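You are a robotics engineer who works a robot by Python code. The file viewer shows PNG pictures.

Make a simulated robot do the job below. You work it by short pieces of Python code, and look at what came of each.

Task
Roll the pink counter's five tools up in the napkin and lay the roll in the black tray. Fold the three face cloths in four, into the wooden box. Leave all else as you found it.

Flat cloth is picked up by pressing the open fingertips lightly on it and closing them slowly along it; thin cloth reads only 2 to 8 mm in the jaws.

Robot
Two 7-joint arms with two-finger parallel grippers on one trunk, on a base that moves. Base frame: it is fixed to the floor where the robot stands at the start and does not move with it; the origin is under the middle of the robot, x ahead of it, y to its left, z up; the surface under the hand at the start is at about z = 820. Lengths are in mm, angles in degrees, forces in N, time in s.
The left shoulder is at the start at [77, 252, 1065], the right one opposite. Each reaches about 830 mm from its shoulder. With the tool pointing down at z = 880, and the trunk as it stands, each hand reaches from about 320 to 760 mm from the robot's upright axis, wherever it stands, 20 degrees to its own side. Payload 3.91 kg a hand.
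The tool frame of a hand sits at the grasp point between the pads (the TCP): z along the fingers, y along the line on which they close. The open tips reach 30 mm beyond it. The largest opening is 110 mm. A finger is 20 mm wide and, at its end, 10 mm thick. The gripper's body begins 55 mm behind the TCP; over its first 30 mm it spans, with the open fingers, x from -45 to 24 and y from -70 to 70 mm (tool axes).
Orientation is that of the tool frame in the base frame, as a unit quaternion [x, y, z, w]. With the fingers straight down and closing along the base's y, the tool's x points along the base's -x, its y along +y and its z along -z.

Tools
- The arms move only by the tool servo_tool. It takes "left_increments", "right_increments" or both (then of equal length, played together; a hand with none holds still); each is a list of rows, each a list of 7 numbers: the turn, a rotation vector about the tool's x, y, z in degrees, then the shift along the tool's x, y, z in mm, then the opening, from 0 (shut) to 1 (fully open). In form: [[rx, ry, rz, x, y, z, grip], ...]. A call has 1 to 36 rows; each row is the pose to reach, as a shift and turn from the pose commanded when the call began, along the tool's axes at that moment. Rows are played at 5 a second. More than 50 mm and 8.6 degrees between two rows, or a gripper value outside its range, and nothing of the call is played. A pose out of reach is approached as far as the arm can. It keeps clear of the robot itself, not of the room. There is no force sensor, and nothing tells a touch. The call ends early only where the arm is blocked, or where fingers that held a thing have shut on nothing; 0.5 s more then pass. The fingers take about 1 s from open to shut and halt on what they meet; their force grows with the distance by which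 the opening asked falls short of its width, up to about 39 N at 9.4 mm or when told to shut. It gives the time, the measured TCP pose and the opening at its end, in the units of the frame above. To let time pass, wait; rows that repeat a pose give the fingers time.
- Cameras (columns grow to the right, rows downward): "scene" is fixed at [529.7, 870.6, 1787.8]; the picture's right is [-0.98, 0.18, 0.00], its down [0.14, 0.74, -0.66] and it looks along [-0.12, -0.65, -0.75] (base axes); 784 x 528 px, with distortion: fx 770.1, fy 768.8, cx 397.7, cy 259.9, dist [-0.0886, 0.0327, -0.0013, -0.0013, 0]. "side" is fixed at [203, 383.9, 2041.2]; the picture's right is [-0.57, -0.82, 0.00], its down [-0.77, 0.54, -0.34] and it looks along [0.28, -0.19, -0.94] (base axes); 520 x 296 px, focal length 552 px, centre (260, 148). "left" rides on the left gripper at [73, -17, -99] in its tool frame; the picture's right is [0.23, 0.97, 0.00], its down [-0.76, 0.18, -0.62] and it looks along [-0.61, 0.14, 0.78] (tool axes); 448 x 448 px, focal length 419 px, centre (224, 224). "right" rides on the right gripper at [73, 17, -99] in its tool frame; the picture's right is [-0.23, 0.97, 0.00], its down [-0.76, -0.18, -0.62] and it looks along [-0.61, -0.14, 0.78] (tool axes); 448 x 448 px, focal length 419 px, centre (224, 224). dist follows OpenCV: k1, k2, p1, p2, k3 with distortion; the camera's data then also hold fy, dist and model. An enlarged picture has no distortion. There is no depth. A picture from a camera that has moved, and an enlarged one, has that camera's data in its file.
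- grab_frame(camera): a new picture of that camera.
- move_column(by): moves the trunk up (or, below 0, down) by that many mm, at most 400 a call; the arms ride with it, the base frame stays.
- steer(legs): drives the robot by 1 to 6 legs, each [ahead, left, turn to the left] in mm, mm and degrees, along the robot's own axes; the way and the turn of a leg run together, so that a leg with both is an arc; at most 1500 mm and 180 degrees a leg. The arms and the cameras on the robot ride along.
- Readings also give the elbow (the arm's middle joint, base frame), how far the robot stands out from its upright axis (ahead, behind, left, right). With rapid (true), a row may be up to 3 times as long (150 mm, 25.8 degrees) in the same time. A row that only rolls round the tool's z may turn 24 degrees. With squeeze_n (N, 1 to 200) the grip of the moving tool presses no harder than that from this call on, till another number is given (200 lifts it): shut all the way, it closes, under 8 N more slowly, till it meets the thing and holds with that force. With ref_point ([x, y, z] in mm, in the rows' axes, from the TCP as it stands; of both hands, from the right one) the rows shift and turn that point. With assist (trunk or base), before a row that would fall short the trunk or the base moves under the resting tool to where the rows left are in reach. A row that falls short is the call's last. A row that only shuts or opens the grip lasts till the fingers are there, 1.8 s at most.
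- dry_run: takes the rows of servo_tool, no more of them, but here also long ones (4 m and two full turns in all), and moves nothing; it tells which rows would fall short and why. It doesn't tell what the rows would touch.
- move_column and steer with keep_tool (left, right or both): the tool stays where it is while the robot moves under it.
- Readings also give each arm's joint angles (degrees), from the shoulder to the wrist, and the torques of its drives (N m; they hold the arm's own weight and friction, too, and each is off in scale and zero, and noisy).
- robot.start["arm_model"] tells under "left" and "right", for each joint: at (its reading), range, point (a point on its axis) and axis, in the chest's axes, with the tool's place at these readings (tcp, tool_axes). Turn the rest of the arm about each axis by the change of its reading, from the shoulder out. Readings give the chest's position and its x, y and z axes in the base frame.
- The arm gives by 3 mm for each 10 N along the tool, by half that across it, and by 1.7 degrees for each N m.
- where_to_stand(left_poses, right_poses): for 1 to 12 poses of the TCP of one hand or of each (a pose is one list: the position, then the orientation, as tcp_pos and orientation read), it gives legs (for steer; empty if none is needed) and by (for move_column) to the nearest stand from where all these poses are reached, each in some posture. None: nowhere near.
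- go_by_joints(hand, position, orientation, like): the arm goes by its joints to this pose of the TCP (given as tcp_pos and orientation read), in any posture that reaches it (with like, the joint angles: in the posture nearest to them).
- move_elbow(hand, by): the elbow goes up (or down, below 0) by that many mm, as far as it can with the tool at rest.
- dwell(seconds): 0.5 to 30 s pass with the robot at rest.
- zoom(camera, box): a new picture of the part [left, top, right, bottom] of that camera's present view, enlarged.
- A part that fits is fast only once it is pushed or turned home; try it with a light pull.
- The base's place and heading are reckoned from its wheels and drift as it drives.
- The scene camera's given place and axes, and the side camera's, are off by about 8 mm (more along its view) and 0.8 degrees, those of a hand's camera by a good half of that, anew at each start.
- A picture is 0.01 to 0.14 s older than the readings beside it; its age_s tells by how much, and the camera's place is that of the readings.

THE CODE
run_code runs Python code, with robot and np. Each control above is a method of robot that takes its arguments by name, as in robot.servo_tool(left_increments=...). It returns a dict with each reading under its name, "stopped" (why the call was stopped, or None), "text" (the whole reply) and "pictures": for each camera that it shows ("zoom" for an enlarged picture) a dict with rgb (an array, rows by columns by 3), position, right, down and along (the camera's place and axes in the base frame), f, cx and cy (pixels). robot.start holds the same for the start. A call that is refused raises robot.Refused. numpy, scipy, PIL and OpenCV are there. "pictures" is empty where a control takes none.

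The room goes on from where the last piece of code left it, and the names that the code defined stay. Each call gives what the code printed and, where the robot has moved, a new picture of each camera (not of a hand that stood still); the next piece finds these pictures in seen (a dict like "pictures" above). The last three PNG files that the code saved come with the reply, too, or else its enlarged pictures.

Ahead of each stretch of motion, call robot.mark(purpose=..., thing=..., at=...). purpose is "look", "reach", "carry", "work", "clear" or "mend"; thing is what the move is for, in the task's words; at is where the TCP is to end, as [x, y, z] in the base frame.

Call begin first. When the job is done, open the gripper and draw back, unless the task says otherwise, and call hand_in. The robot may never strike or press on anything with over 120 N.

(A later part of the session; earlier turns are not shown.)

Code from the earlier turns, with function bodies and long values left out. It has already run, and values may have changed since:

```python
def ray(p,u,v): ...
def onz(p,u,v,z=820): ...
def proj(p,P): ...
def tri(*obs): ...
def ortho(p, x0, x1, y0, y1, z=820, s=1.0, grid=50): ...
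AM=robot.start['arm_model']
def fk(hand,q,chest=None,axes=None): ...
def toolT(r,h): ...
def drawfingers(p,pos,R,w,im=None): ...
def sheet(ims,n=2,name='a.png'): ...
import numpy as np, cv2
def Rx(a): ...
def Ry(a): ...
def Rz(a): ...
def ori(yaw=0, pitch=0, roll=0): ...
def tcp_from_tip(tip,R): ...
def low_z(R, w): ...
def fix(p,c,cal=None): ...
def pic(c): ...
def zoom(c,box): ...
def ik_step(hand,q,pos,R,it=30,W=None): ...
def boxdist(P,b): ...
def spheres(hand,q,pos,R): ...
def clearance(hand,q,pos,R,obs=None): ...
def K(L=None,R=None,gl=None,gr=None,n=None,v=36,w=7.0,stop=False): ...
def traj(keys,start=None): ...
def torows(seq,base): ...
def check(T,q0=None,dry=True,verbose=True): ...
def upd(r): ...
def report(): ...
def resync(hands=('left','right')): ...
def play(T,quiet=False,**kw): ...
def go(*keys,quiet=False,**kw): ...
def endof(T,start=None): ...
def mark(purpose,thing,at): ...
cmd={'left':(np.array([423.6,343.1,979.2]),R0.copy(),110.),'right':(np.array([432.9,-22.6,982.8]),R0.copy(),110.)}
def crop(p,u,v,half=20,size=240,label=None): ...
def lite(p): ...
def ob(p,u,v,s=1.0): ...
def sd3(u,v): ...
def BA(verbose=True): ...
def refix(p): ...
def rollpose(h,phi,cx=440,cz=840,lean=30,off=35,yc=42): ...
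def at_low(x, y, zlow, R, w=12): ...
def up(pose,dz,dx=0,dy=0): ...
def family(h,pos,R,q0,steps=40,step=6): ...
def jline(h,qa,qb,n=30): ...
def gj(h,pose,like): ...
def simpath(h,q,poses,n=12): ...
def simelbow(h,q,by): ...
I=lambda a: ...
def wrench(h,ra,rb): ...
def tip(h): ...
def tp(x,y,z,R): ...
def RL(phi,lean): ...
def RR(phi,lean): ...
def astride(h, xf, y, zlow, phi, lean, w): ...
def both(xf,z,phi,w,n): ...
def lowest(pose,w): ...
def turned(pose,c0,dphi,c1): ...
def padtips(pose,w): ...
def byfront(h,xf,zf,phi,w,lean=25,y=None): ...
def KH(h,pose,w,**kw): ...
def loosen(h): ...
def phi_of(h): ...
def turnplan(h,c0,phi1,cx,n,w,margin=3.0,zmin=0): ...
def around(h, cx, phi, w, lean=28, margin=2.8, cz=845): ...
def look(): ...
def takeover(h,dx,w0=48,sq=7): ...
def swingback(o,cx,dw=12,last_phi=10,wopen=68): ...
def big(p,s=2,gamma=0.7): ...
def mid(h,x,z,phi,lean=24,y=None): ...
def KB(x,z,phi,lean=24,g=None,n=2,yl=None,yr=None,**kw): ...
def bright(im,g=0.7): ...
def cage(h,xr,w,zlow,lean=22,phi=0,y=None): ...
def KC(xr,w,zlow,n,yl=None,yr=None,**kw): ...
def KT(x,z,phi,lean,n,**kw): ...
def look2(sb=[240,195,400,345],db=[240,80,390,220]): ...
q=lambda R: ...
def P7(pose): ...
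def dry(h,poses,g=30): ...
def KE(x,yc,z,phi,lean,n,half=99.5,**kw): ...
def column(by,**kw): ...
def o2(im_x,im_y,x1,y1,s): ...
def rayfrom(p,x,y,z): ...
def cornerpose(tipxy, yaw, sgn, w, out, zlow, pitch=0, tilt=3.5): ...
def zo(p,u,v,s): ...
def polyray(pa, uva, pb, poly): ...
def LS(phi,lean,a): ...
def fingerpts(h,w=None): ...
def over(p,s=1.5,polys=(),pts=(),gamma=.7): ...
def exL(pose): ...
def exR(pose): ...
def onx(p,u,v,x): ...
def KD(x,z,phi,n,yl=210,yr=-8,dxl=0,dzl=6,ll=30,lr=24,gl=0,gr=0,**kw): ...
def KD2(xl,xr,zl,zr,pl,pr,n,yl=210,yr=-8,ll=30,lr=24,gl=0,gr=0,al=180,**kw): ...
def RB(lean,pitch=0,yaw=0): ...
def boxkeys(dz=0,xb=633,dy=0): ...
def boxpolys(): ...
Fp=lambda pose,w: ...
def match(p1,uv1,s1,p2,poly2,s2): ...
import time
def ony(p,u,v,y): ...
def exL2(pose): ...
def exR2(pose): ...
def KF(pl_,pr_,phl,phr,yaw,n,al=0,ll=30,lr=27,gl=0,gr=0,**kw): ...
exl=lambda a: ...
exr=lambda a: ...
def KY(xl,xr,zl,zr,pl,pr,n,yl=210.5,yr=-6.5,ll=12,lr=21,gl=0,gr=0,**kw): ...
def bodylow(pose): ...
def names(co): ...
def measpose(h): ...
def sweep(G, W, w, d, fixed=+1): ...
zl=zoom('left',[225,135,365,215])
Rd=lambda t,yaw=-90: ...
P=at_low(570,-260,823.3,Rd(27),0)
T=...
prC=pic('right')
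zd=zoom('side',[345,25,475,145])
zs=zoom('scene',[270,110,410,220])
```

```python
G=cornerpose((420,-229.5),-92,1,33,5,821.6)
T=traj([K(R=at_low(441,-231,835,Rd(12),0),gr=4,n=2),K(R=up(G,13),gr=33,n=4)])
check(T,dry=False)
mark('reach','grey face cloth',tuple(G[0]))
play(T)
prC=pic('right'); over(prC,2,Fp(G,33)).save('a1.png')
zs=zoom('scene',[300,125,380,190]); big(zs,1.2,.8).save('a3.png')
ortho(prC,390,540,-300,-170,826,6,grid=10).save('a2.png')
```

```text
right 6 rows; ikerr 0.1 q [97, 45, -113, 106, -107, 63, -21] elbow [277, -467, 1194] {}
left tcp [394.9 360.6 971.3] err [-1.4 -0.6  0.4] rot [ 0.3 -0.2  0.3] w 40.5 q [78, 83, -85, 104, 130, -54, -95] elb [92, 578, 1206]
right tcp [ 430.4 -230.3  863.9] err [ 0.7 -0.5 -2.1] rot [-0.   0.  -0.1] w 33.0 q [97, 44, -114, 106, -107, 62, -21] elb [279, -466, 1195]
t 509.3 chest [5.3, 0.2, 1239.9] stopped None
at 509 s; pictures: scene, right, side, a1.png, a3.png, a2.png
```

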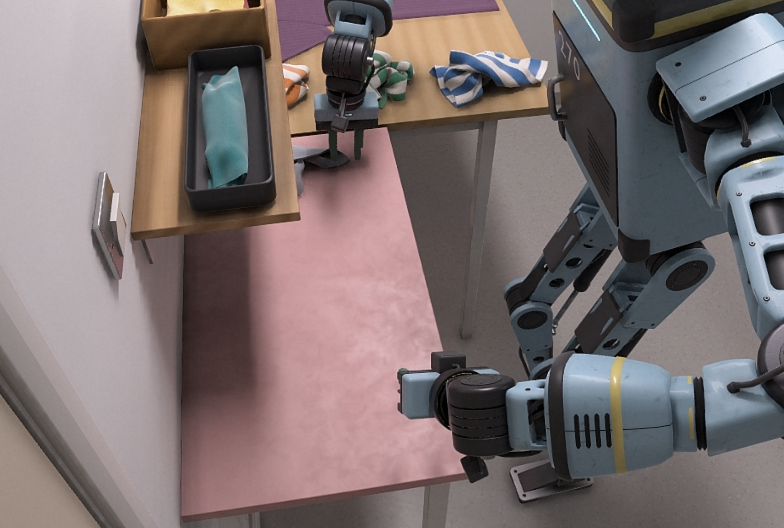

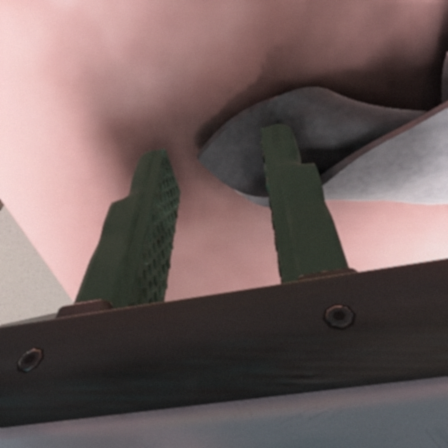

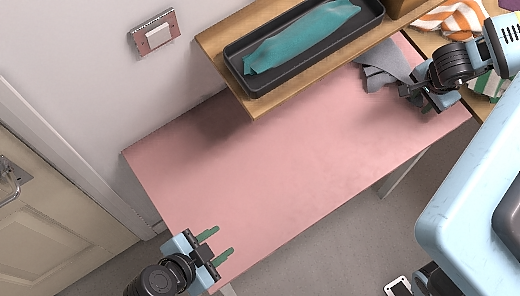

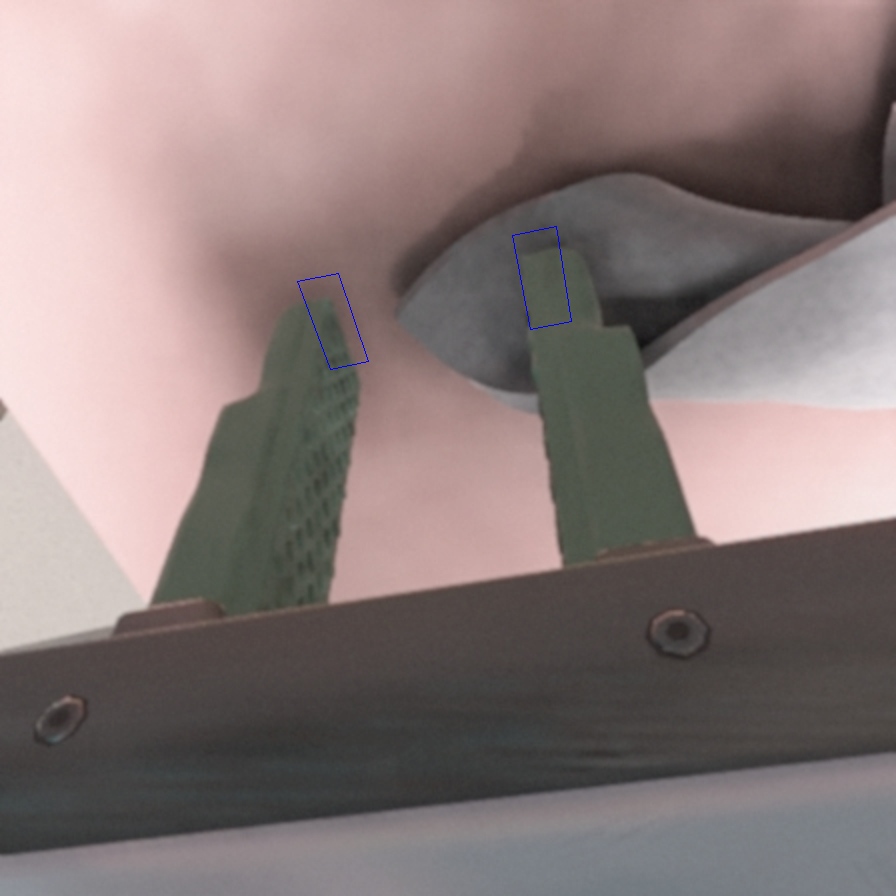

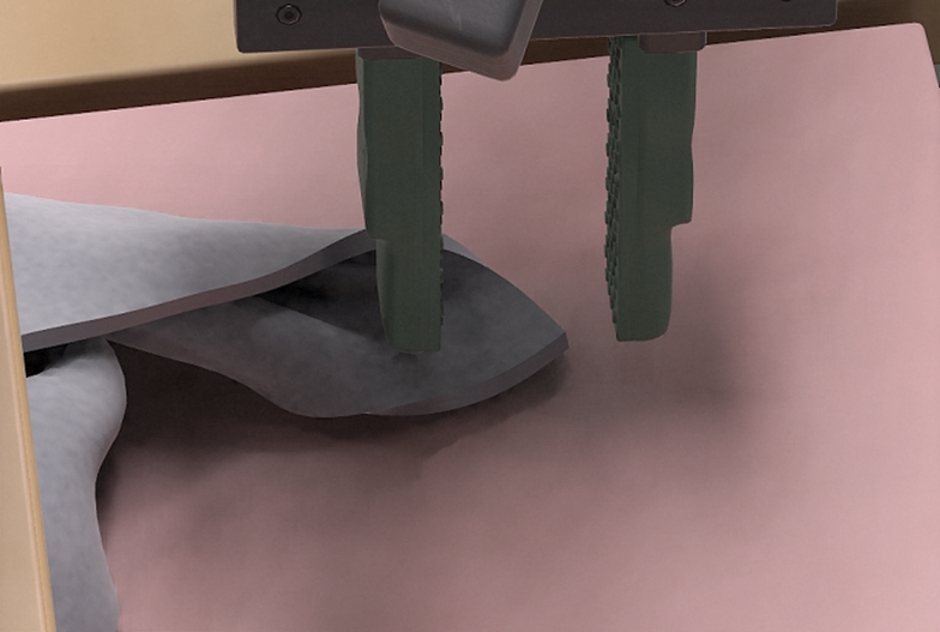

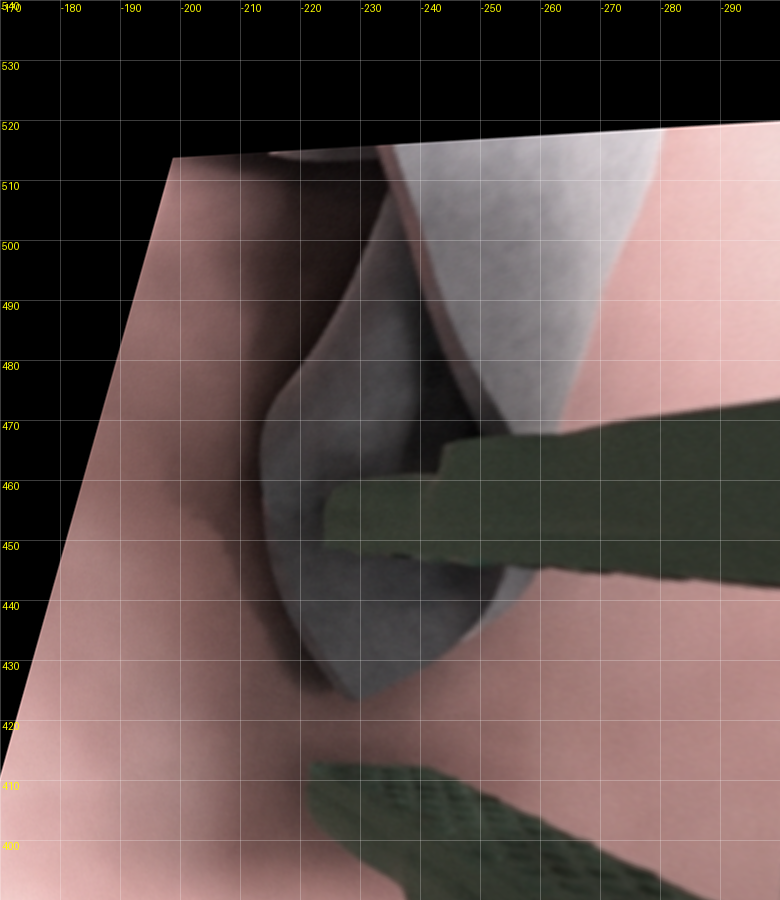

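```python
W=33
G=cornerpose((423.5,-230),-93,1,W,6,823.2)
T=traj([K(R=G,gr=W,n=3)])
d=G[1][:,1].copy(); d[2]=0; d/=np.linalg.norm(d)
ws=[29,25,20,15,10,5,0,0,0]
T['right']+=[(G[0]+d*(W-max(w,3))/2*0.8,G[1],float(w)) for w in ws]
mark('reach','grey face cloth',tuple(T['right'][-1][0]))
play(T,squeeze_n=30)
prC=pic('right'); big(zoom('right',[100,40,340,280]),2).save('a1.png')
zs=zoom('scene',[300,125,380,190]); big(zs,1.2,.8).save('a3.png')
```

```text
left tcp [394.6 360.6 971. ] err [-1.7 -0.6  0.1] rot [ 0.3 -0.2  0.3] w 40.5 q [78, 83, -85, 104, 130, -54, -95] elb [92, 578, 1206]
right tcp [ 445.7 -231.1  855.6] err [ 1.6 -0.   1. ] rot [ 0.  -0.1  0. ] w 2.4 q [96, 43, -114, 102, -106, 62, -22] elb [284, -458, 1189]
t 512.6 chest [5.0, 0.3, 1239.9] stopped None
at 513 s; pictures: scene, right, side, a1.png, a3.png
```

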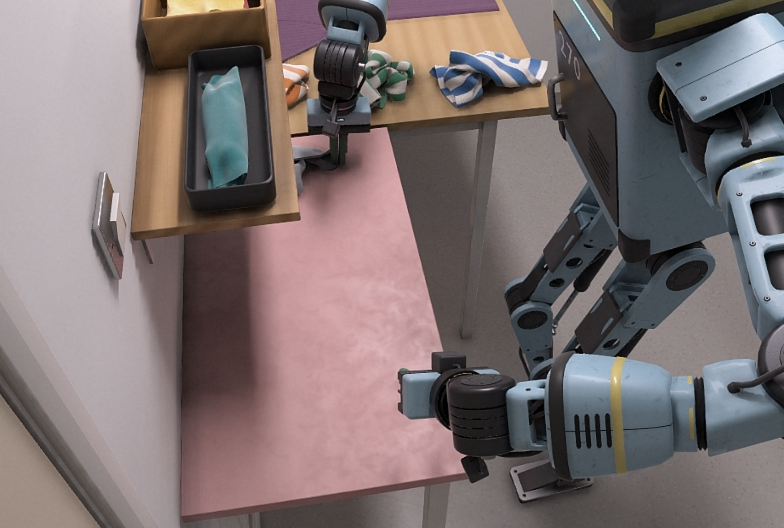

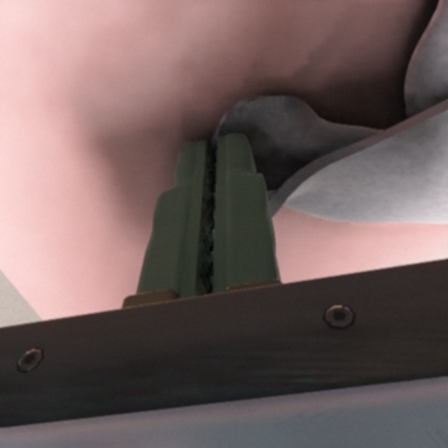

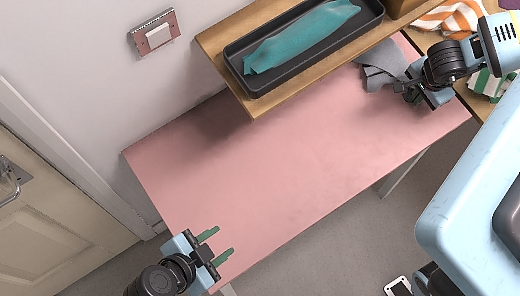

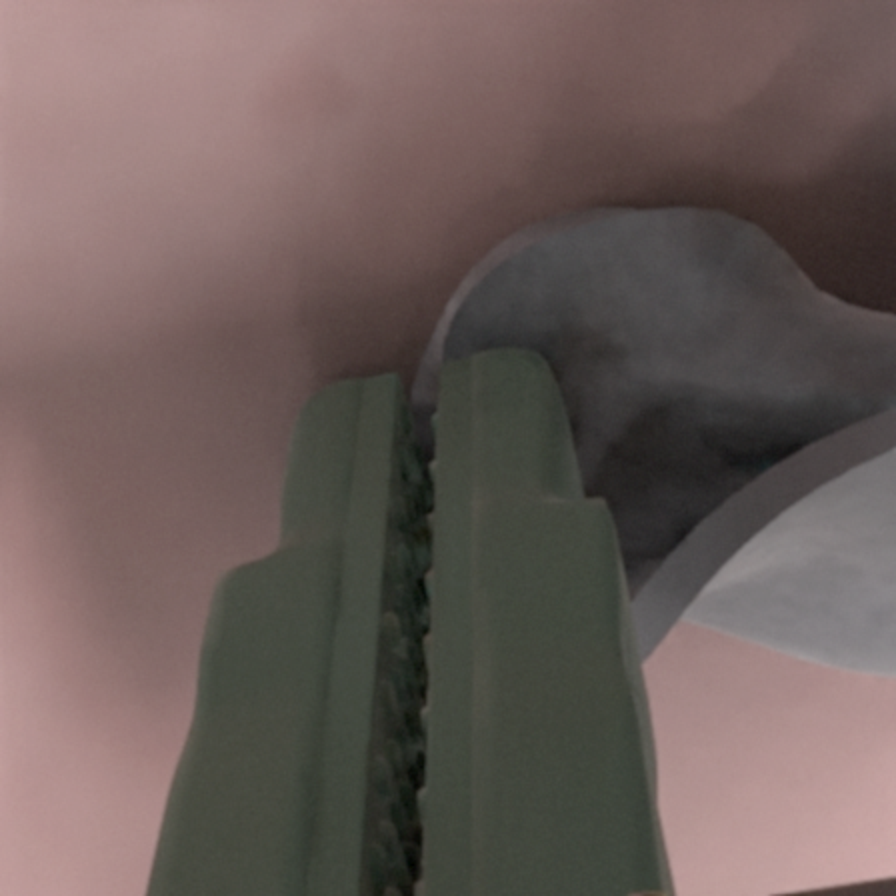

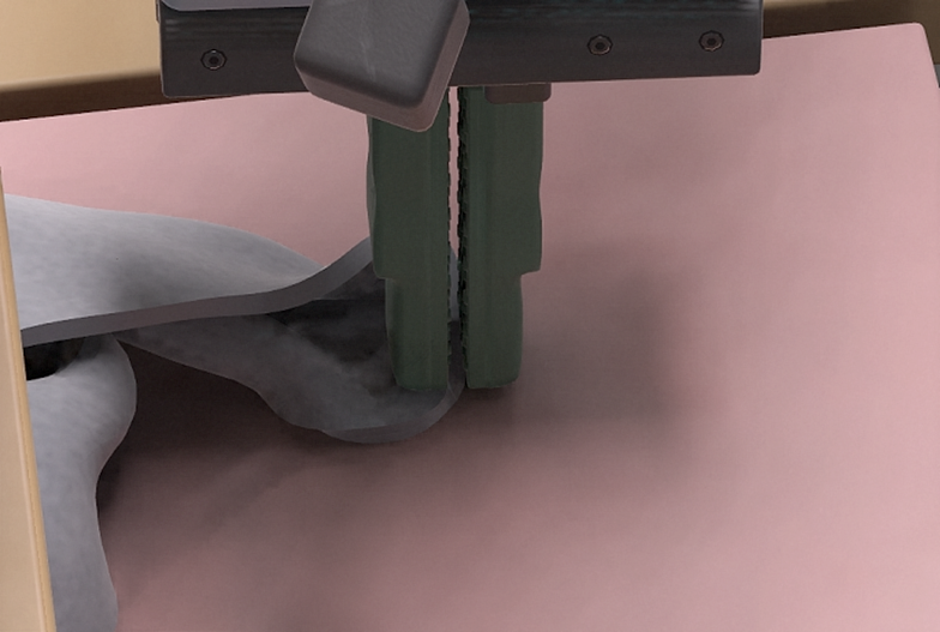

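```python
Rg=cmd['right'][1].copy()
for lean in (10,20):
    T=traj([K(R=tp(436,-215,865,RR(0,3)),gr=0,n=3),K(R=tp(415,-95,950,RR(0,lean)),gr=0,n=5),K(R=tp(415,30,1060,RR(0,lean)),gr=0,n=6),K(R=tp(424,50,1150,RR(0,lean)),gr=0,n=5),K(R=tp(428,40,1205,RR(0,lean)),gr=0,n=5)])
    check(T,dry=False)
print(RR(0,20), RR(-20,20)[:,2], LS(0,80,0))
```

```text
right 24 rows; ikerr 0.2 q [125, 11, -85, 85, -67, 90, -13] elbow [333, -285, 1358] {'shelf': (39, 'wrist', 2), 'box': (57, 'wrist', 2)}
right 24 rows; ikerr 0.2 q [123, 17, -84, 91, -67, 81, -13] elbow [332, -321, 1346] {'shelf': (39, 'wrist', 2), 'box': (57, 'wrist', 3)}
[[-0.   1.  -0. ]
 [ 0.9  0.   0.3]
 [ 0.3  0.  -0.9]] [ 0.3  0.3 -0.9] [[-0.   1.   0. ]
 [ 0.2  0.  -1. ]
 [-1.   0.  -0.2]]
at 513 s; pictures: none, as the robot has not moved
```

```python
lean=15
T=traj([K(R=tp(434,-215,865,RR(0,3)),gr=0,n=3),K(R=tp(412,-95,950,RR(0,lean)),gr=0,n=5),K(R=tp(412,30,1060,RR(0,lean)),gr=0,n=6),K(R=tp(422,50,1150,RR(0,lean)),gr=0,n=5),K(R=tp(426,40,1205,RR(0,lean)),gr=0,n=6)])
mark('work','grey face cloth',tuple(T['right'][-1][0]))
play(T)
def views(sb=[270,40,450,300],db=[280,60,420,200]):
    global zs,zd,zl
    zs=zoom('scene',sb); zd=zoom('side',db); zl=pic('left')
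    big(zs,1.6,.7).save('a1.png'); big(zd,2.2,.7).save('a2.png'); big(zl,2,.7).save('a3.png')
views()
```

```text
left tcp [394.9 360.5 971. ] err [-1.4 -0.7  0.1] rot [ 0.2 -0.2  0.4] w 40.5 q [78, 83, -85, 104, 130, -54, -95] elb [92, 578, 1206]
right tcp [ 426.9   32.1 1231.9] err [ 0.9 -0.1 -2.1] rot [0.1 0.1 0.2] w 2.4 q [124, 14, -85, 89, -67, 86, -12] elb [334, -304, 1351]
t 518.1 chest [6.1, -0.2, 1239.0] stopped None
at 519 s; pictures: scene, right, side, a1.png, a2.png, a3.png
```

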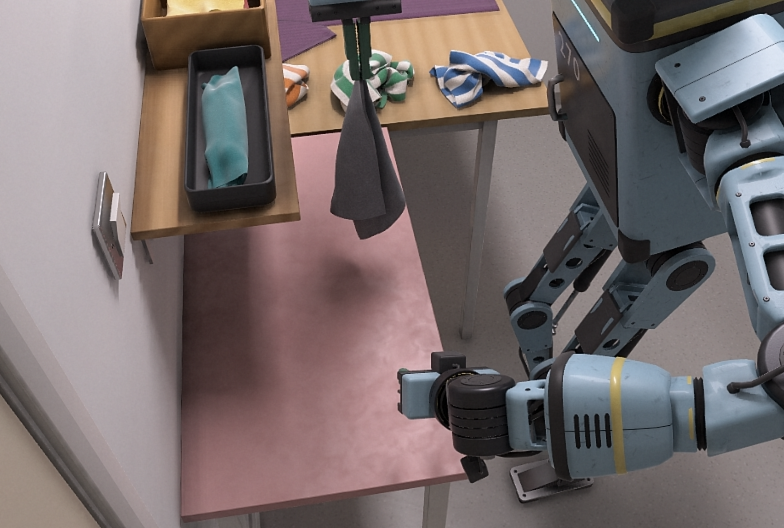

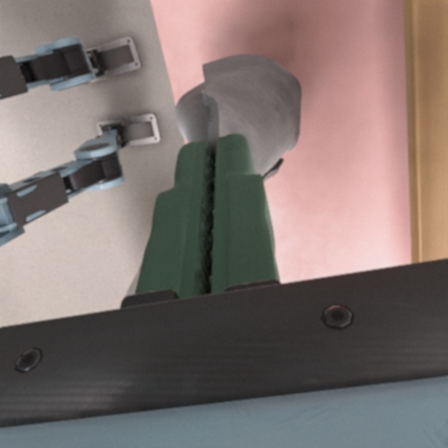

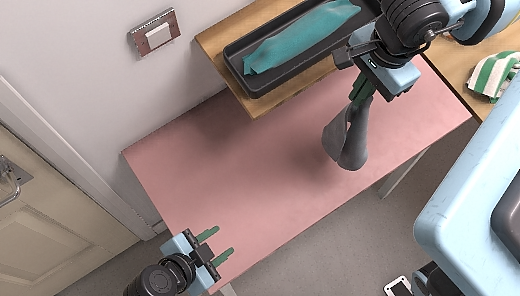

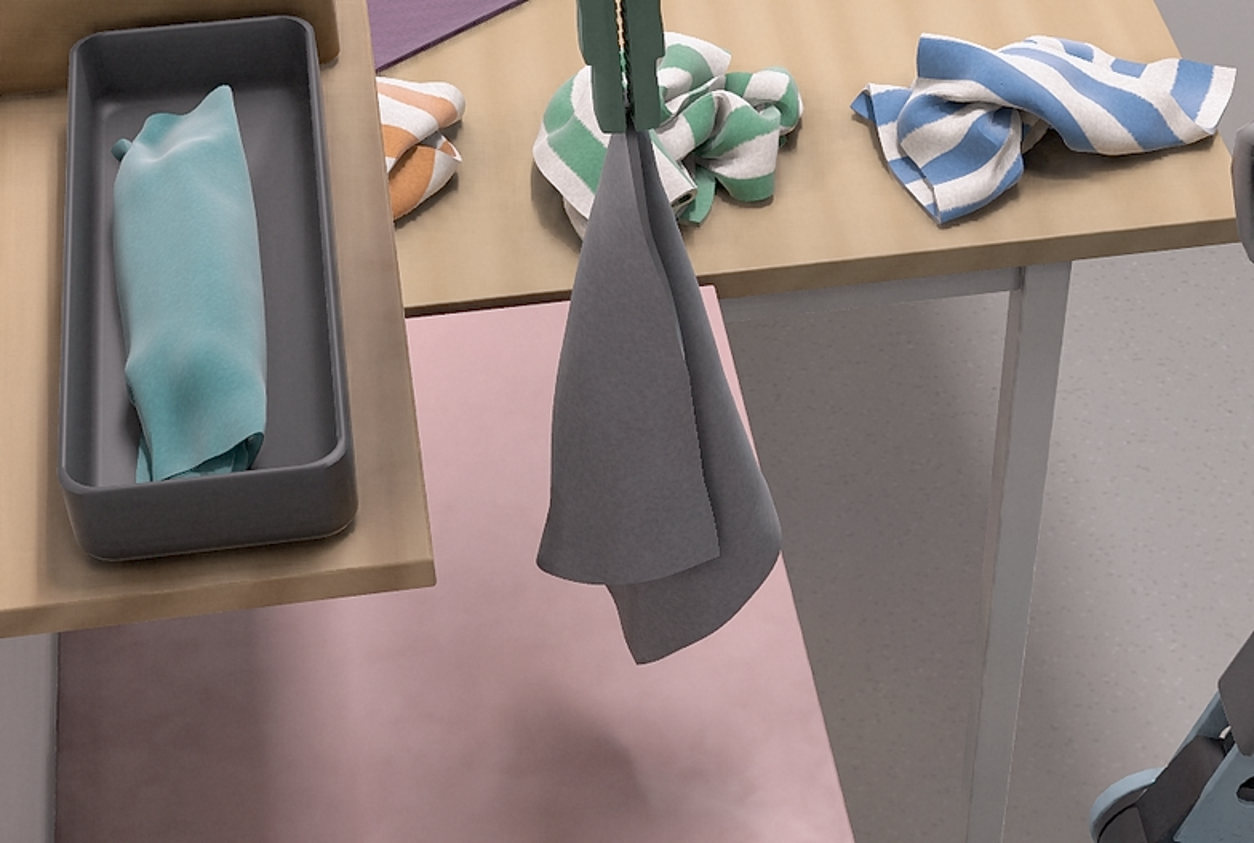

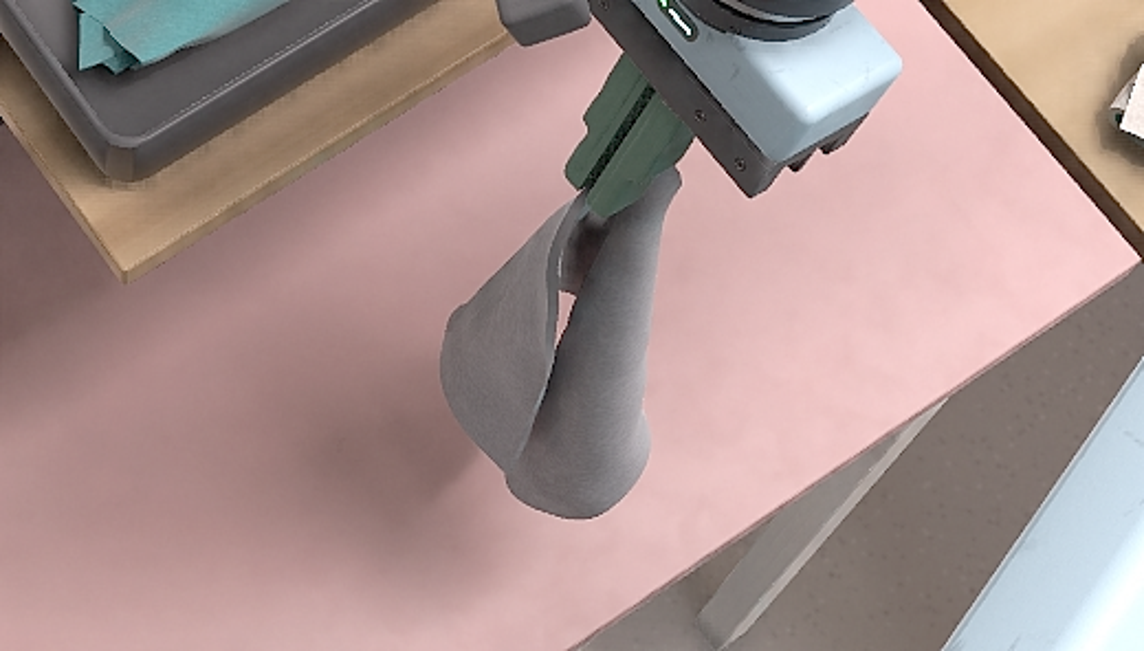

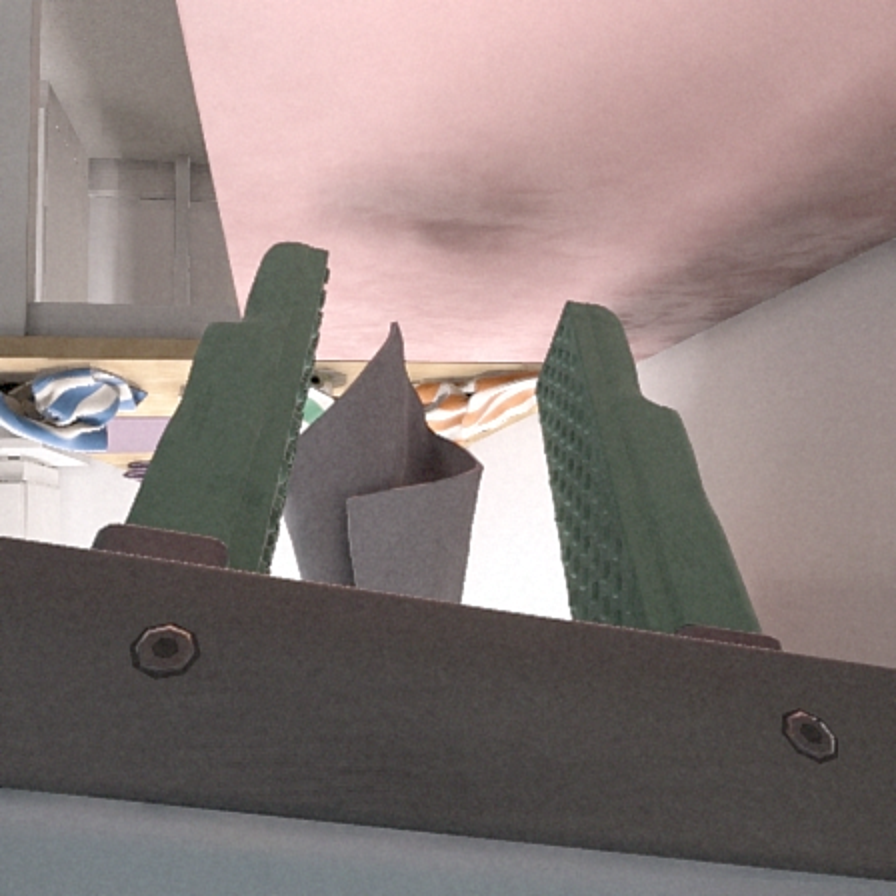

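```python
time.sleep(2.5)
zs=zoom('scene',[310,150,420,260]); zd=zoom('side',[305,95,395,185]); zl=zoom('left',[130,140,290,300]); zr=zoom('right',[150,30,330,210])
sheet([big(zs,1.2),big(zd,1.8),big(zl,1.4),big(zr,1.4)],2,'b1.png')
print(zs['rgb'].shape,zd['rgb'].shape)
```

```text
(527, 784, 3) (296, 520, 3)
at 519 s; pictures: b1.png
```

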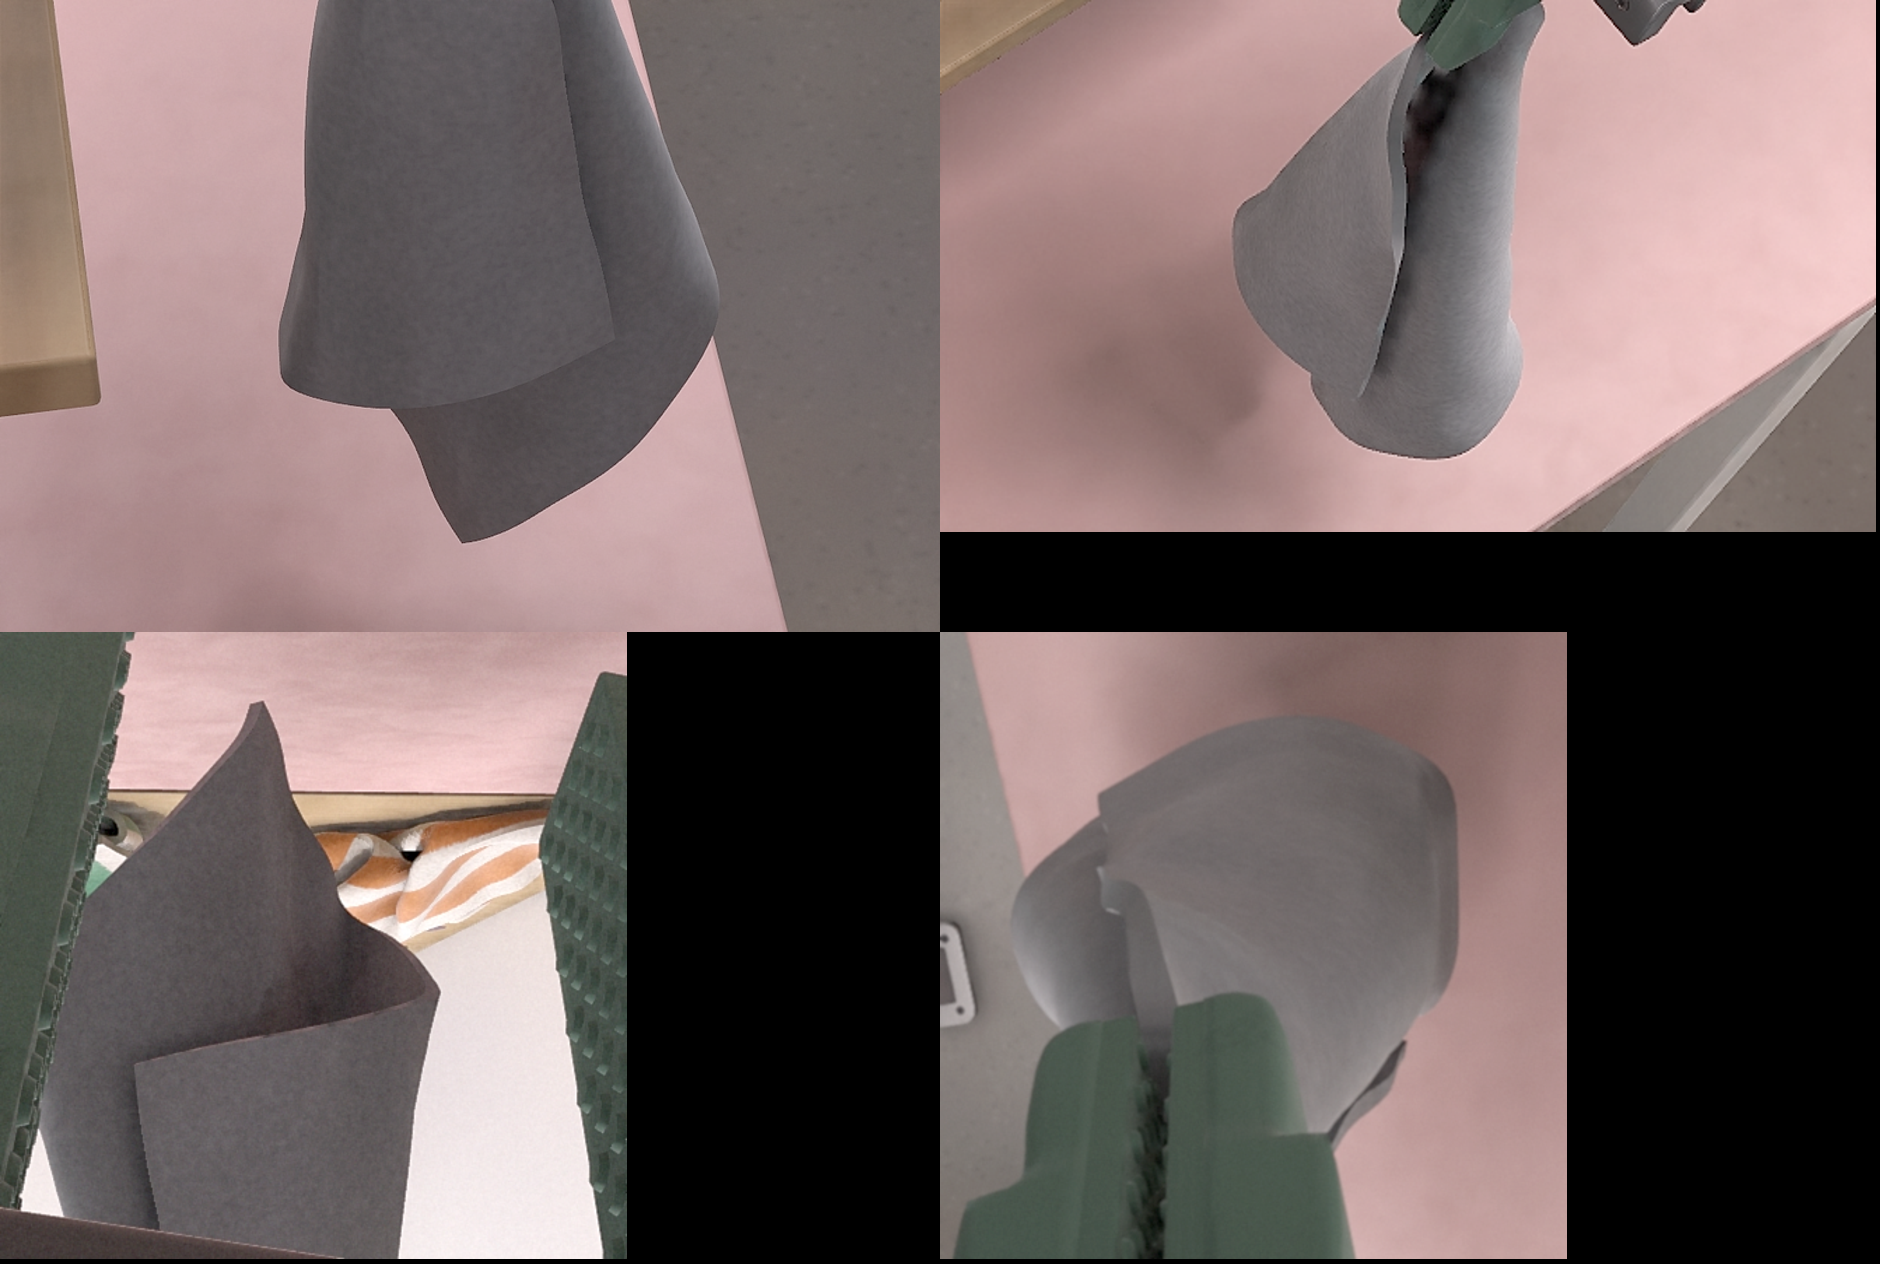

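```python
C,e=tri(zo(zs,615,338,1.2),zo(zd,420,397,1.8),zo(zl,136,431,1.4),zo(zr,159,164,1.4)); print('C',C,e)
print('C2',tri(zo(zs,615,338,1.2),zo(zl,136,431,1.4)),tri(zo(zs,615,338,1.2),zo(zr,159,164,1.4)))
print('bottom',tri(zo(zs,463,542,1.2),zo(zl,258,71,1.4)))
edge_s=[(615,338),(560,366),(500,391),(440,405),(390,408),(330,401),(290,387),(280,365)]
for uv in [(190,419),(250,408),(320,394),(390,381),(438,360)]:
    print('low edge',match(zl,uv,1.4,zs,edge_s,1.2))
for uv in [(600,262),(583,180),(562,40)]:
    print('free edge',match(zs,uv,1.2,zd,[(420,397),(440,345),(455,280),(463,220),(460,140),(470,90)],1.8))
lobe_s=[(718,300),(712,340),(680,390),(630,455),(560,497),(500,533),(463,542)]
lobe_d=[(372,375),(380,405),(410,440),(460,456),(510,458),(555,430),(578,385),(580,345)]
for uv in lobe_d[1:]:
    print('lobe',match(zd,uv,1.8,zs,lobe_s,1.2))
```

```text
C [391.   58.  971.3] [2.3, 2.3, 4.3, 2.6]
C2 (array([390. ,  57.4, 970.8]), [3.2, 3.2]) (array([393.2,  60.2, 972.8]), [0.4, 0.4])
bottom (array([427.5,  25.8, 866.9]), [5.0, 5.0])
low edge (array([400.5,  59.7, 968.6]), 0.0)
low edge (array([415.4,  64.1, 966.2]), 0.2)
low edge (array([433.3,  65.9, 962.9]), 0.2)
low edge (array([452.3,  62.7, 959.4]), 0.0)
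low edge (array([467.4,  51.7, 953.2]), 0.2)
free edge (array([395.8,  50.1, 991. ]), 0.0)
free edge (array([ 399.6,   47.4, 1017.8]), 0.2)
free edge (array([ 404.3,   47.8, 1065.6]), 0.2)
lobe (array([409.7,  48.1, 900.7]), 0.2)
lobe (array([389.8,  52.4, 919. ]), 0.0)
lobe (array([366.5,  58. , 974.5]), 0.0)
lobe (array([361.8,  33.3, 941.2]), 1.6)
lobe (array([371.3, -11.9, 863.2]), 0.0)
lobe (array([390.7, -54.2, 794.4]), 0.2)
lobe (array([410.8, -81.1, 750.4]), 0.0)
at 519 s; pictures: none, as the robot has not moved
```

```python
RLg=Rz(30)@LS(0,80,0)
T=traj([K(L=tp(392,255,975,Rz(14)@LS(-4,66,0)),R=tp(426,40,1205,Rz(-38)@RR(0,15)),gl=30,gr=0,n=7),
        K(L=tp(399,138,985,RLg),R=tp(426,40,1205,Rz(-70)@RR(0,15)),gl=25,gr=0,n=9)])
check(T)
```

```text
left 16 rows; ikerr 0.2 q [36, 68, -56, 126, 161, -6, -108] elbow [96, 551, 1104] {}
right 16 rows; ikerr 0.2 q [137, 10, -96, 95, -71, 81, 64] elbow [306, -281, 1413] {}
dry: every row is in reach
at 519 s; pictures: scene, side
```

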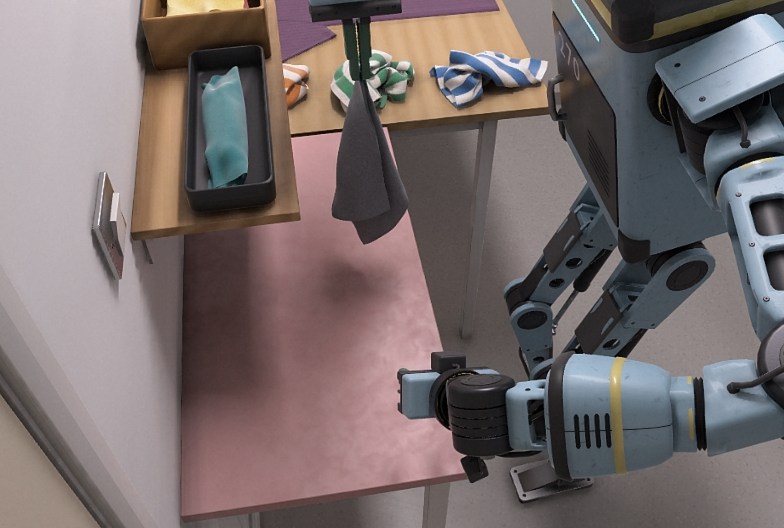

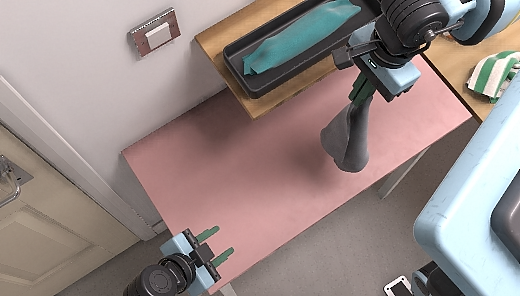

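```python
print([ (j['range']) for j in AM['left']['joints']] if 'joints' in AM['left'] else AM['left'])
for sp,yw,ln in [(-90,10,80),(-100,0,80),(-90,10,68),(-80,20,65)]:
    c=np.array([426,40,0])+Rz(sp)@np.array([-34,19,0]); fd=Rz(yw)@np.array([0,1,0.])
    pre=c+60*fd
    RLg=Rz(yw)@LS(0,ln,0)
    T=traj([K(L=tp(pre[0]-8,255,975,Rz(yw/2)@LS(-4,62,0)),R=tp(426,40,1205,Rz(sp*.55)@RR(0,15)),gl=30,gr=0,n=8),
        K(L=tp(pre[0],pre[1],987,RLg),R=tp(426,40,1205,Rz(sp)@RR(0,15)),gl=25,gr=0,n=10)])
    print(sp,yw,ln,pre); check(T,dry=False)
```

```text
{'at': [3.75, 119.98, 34.72, 119.67, 114.23, -79.91, 43.63], 'range': [[-66.0, 170.0], [-23.0, 147.0], [-147.0, 147.0], [2.0, 144.0], [-164.0, 164.0], [-115.0, 115.0], [-172.0, 172.0]], 'point': [[20.0, 182.0, 0.0], [20.0, 252.0, 0.0], [16.7, 338.5, 49.8], [32.8, 531.7, 182.3], [112.5, 483.6, 225.8], [258.9, 342.4, 273.4], [288.0, 342.6, 226.7]], 'axis': [[0.0, -1.0, 0.0], [0.9979, 0.0, 0.0654], [0.0327, -0.8662, -0.4986], [0.6149, 0.4107, -0.6732], [-0.7008, 0.6761, -0.2277], [-0.5821, -0.7264, -0.3654], [-0.5287, -0.0032, 0.8488]], 'slides': [False, False, False, False, False, False, False], 'tcp': [359.3, 343.0, 112.1], 'tool_axes': [[-0.8488, -0.0037, -0.5287], [-0.0048, 1.0, 0.0008], [0.5287, 0.0032, -0.8488]]}
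-90 10 80 [434.6 133.1   0. ]
left 18 rows; ikerr 0.2 q [60, 61, -71, 105, 158, -36, -101] elbow [165, 530, 1113] {}
right 18 rows; ikerr 0.2 q [140, 6, -99, 92, -69, 83, 83] elbow [298, -260, 1427] {}
-100 0 80 [450.6 130.2   0. ]
left 18 rows; ikerr 0.2 q [66, 55, -74, 93, 156, -51, -100] elbow [201, 507, 1109] {}
right 18 rows; ikerr 0.2 q [141, 5, -101, 91, -68, 84, 92] elbow [294, -249, 1433] {}
-90 10 68 [434.6 133.1   0. ]
left 18 rows; ikerr 0.2 q [77, 63, -86, 110, 143, -31, -82] elbow [183, 536, 1157] {}
right 18 rows; ikerr 0.2 q [140, 6, -99, 92, -69, 83, 83] elbow [298, -260, 1427] {}
-80 20 65 [418.3 133.2   0. ]
left 18 rows; ikerr 0.2 q [85, 68, -98, 121, 126, -14, -60] elbow [169, 549, 1181] {}
right 18 rows; ikerr 0.2 q [138, 8, -98, 94, -70, 82, 73] elbow [302, -271, 1421] {}
at 519 s; pictures: none, as the robot has not moved
```

```python
sp,yw,ln=-90,10,79
RLg=Rz(yw)@LS(0,ln,0)
T=traj([K(L=tp(425,255,975,Rz(yw/2)@LS(-4,62,0)),R=tp(426,40,1205,Rz(sp*.6)@RR(0,15)),gl=30,gr=0,n=9),
        K(L=tp(434,138,987,RLg),R=tp(426,40,1205,Rz(sp)@RR(0,15)),gl=25,gr=0,n=11)])
check(T)
mark('reach','grey face cloth',tuple(tp(447,60,987,RLg)[0]))
play(T)
time.sleep(2.8)
zs=zoom('scene',[290,150,420,280]); zd=zoom('side',[280,95,390,205]); zl=pic('left'); zr=zoom('right',[100,20,340,260])
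sheet([big(zs,1.2),big(zd,1.8),big(zl,1.4),big(zr,1.4)],2,'b1.png')
```

```text
left 20 rows; ikerr 0.2 q [61, 62, -73, 106, 157, -36, -100] elbow [164, 533, 1119] {}
right 20 rows; ikerr 0.2 q [140, 6, -99, 92, -69, 83, 83] elbow [298, -260, 1427] {}
dry: every row is in reach
left tcp [428.5 166.5 993.1] err [-0.4 -0.5  0.4] rot [-0.1 -0.   0.3] w 24.8 q [52, 60, -62, 106, 149, -38, -93] elb [153, 528, 1099]
right tcp [ 418.7   40.2 1231.5] err [ 0.5  0.2 -2.5] rot [-0.2 -0.1 -0.1] w 2.4 q [139, 6, -100, 92, -70, 83, 83] elb [299, -259, 1427]
t 523.5 chest [4.8, 0.1, 1240.4] stopped None
at 524 s; pictures: scene, right, left, side, b1.png
```

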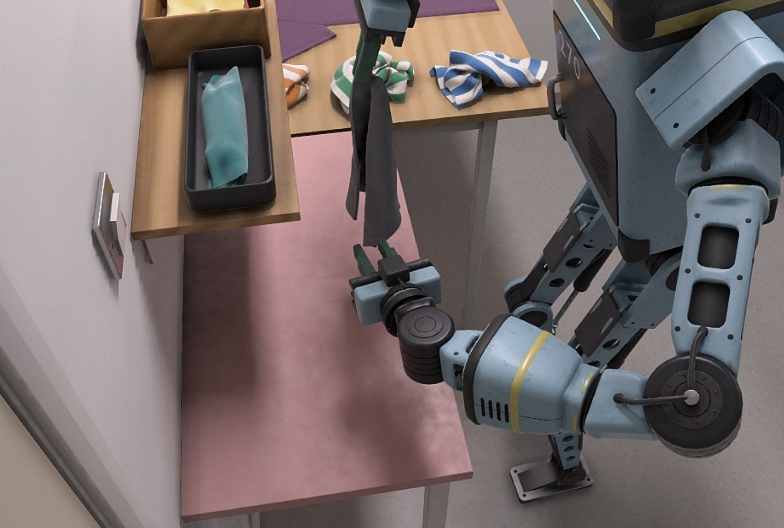

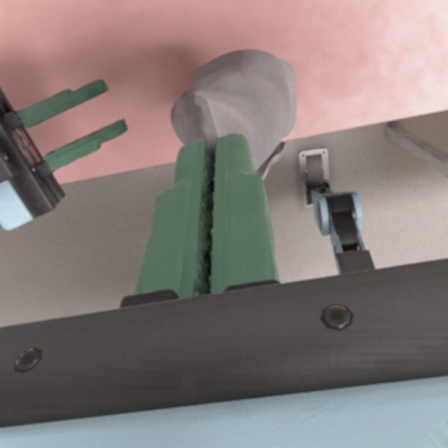

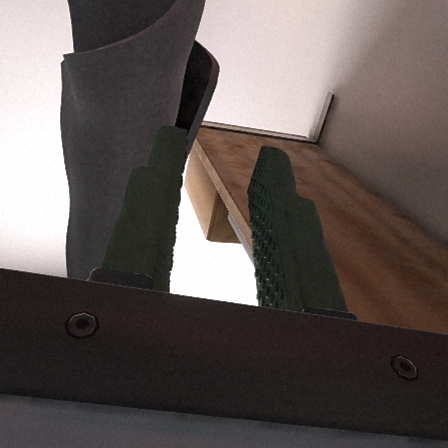

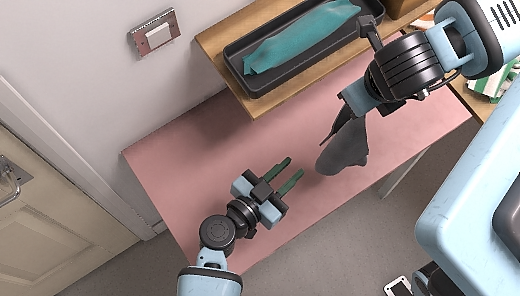

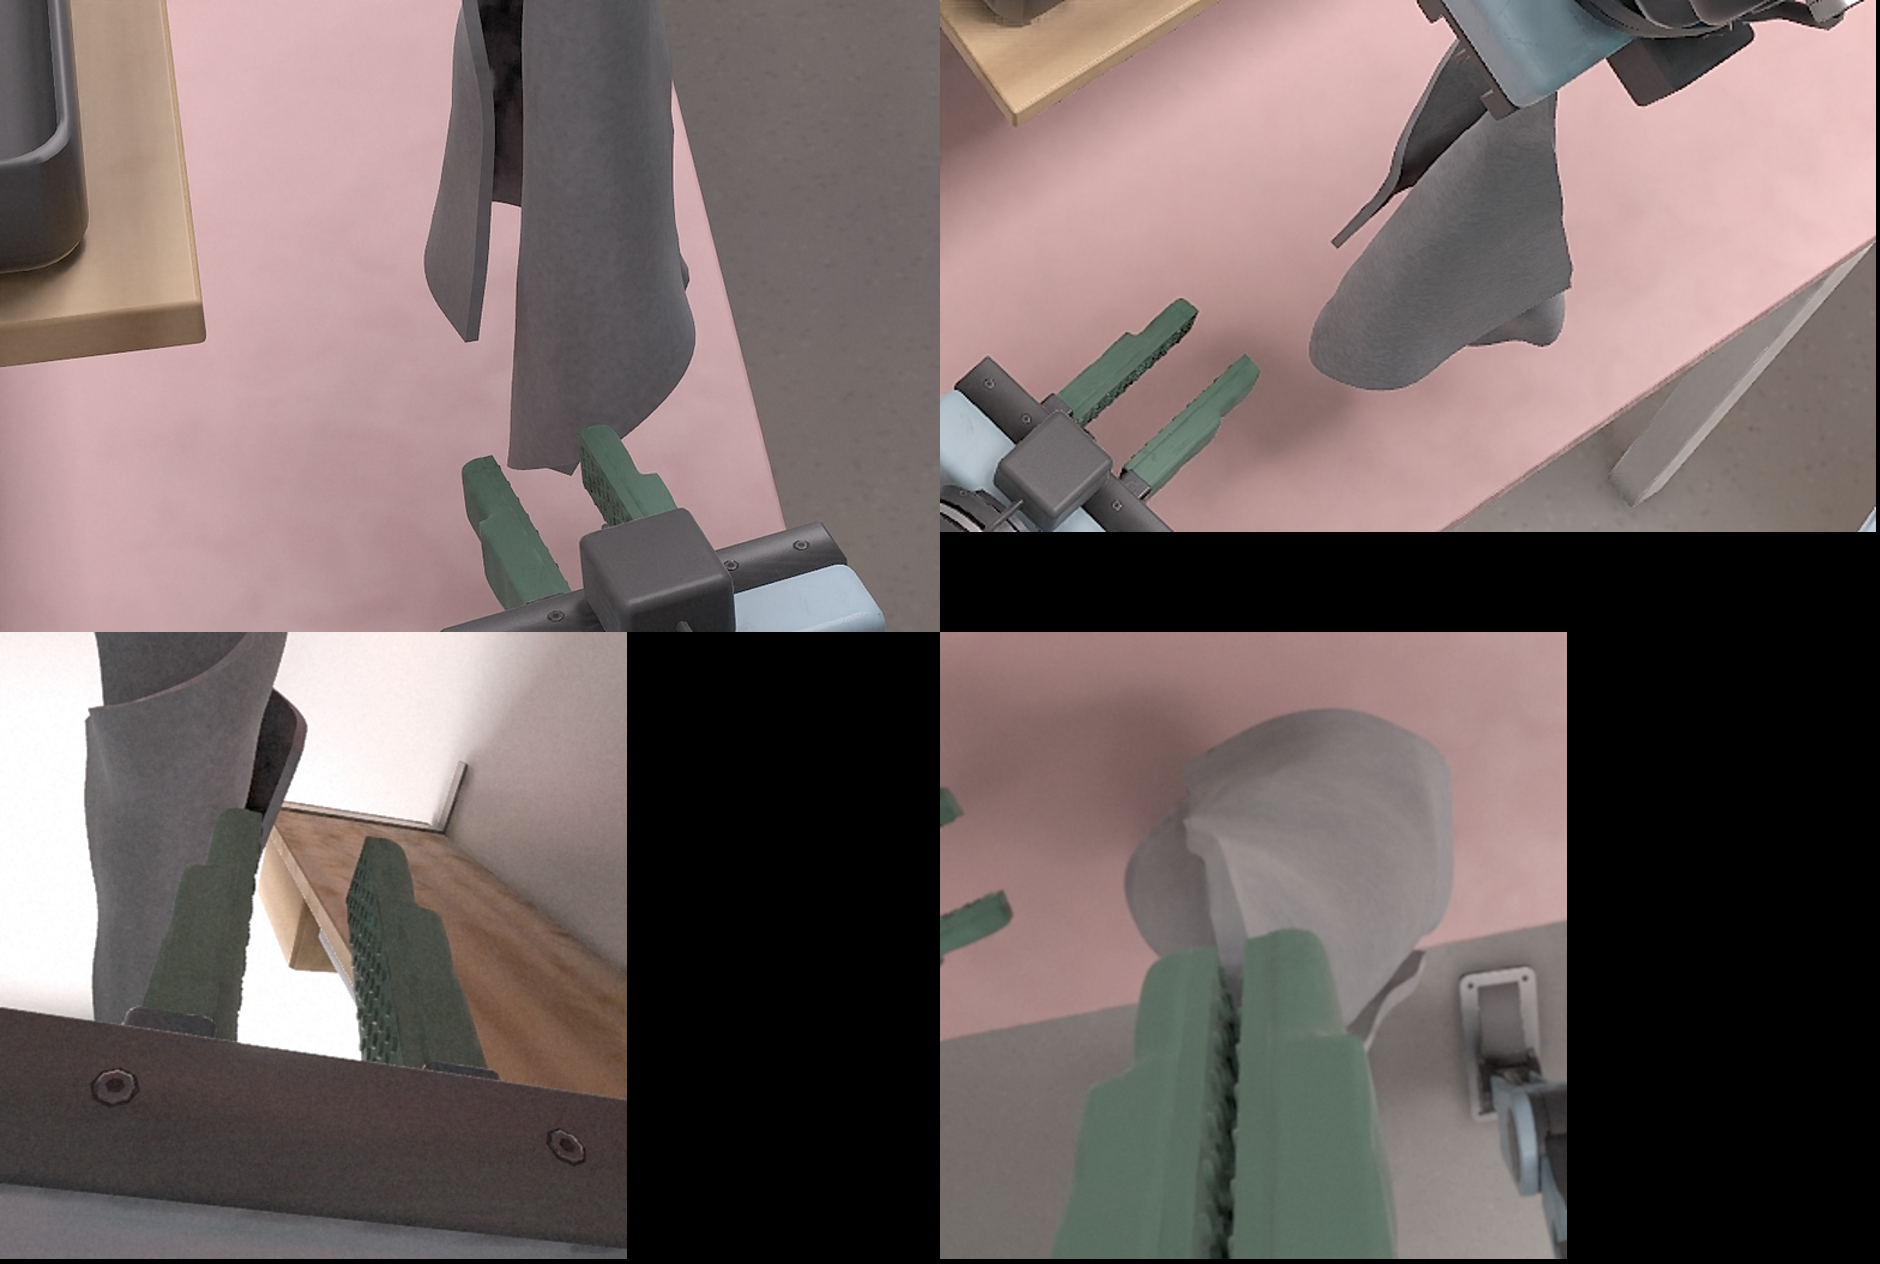

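```python
time.sleep(2.5)
zs=zoom('scene',[330,180,410,270]); zd=zoom('side',[275,120,365,190]); zl=zoom('left',[110,0,310,200])
over(zs,1.5,Fp(measpose('left'),24.8)).save('a1.png'); over(zd,2.3,Fp(measpose('left'),24.8)).save('a2.png'); over(zl,2,Fp(measpose('left'),24.8),gamma=.5).save('a3.png')
```

```text
at 524 s; pictures: a1.png, a2.png, a3.png
```

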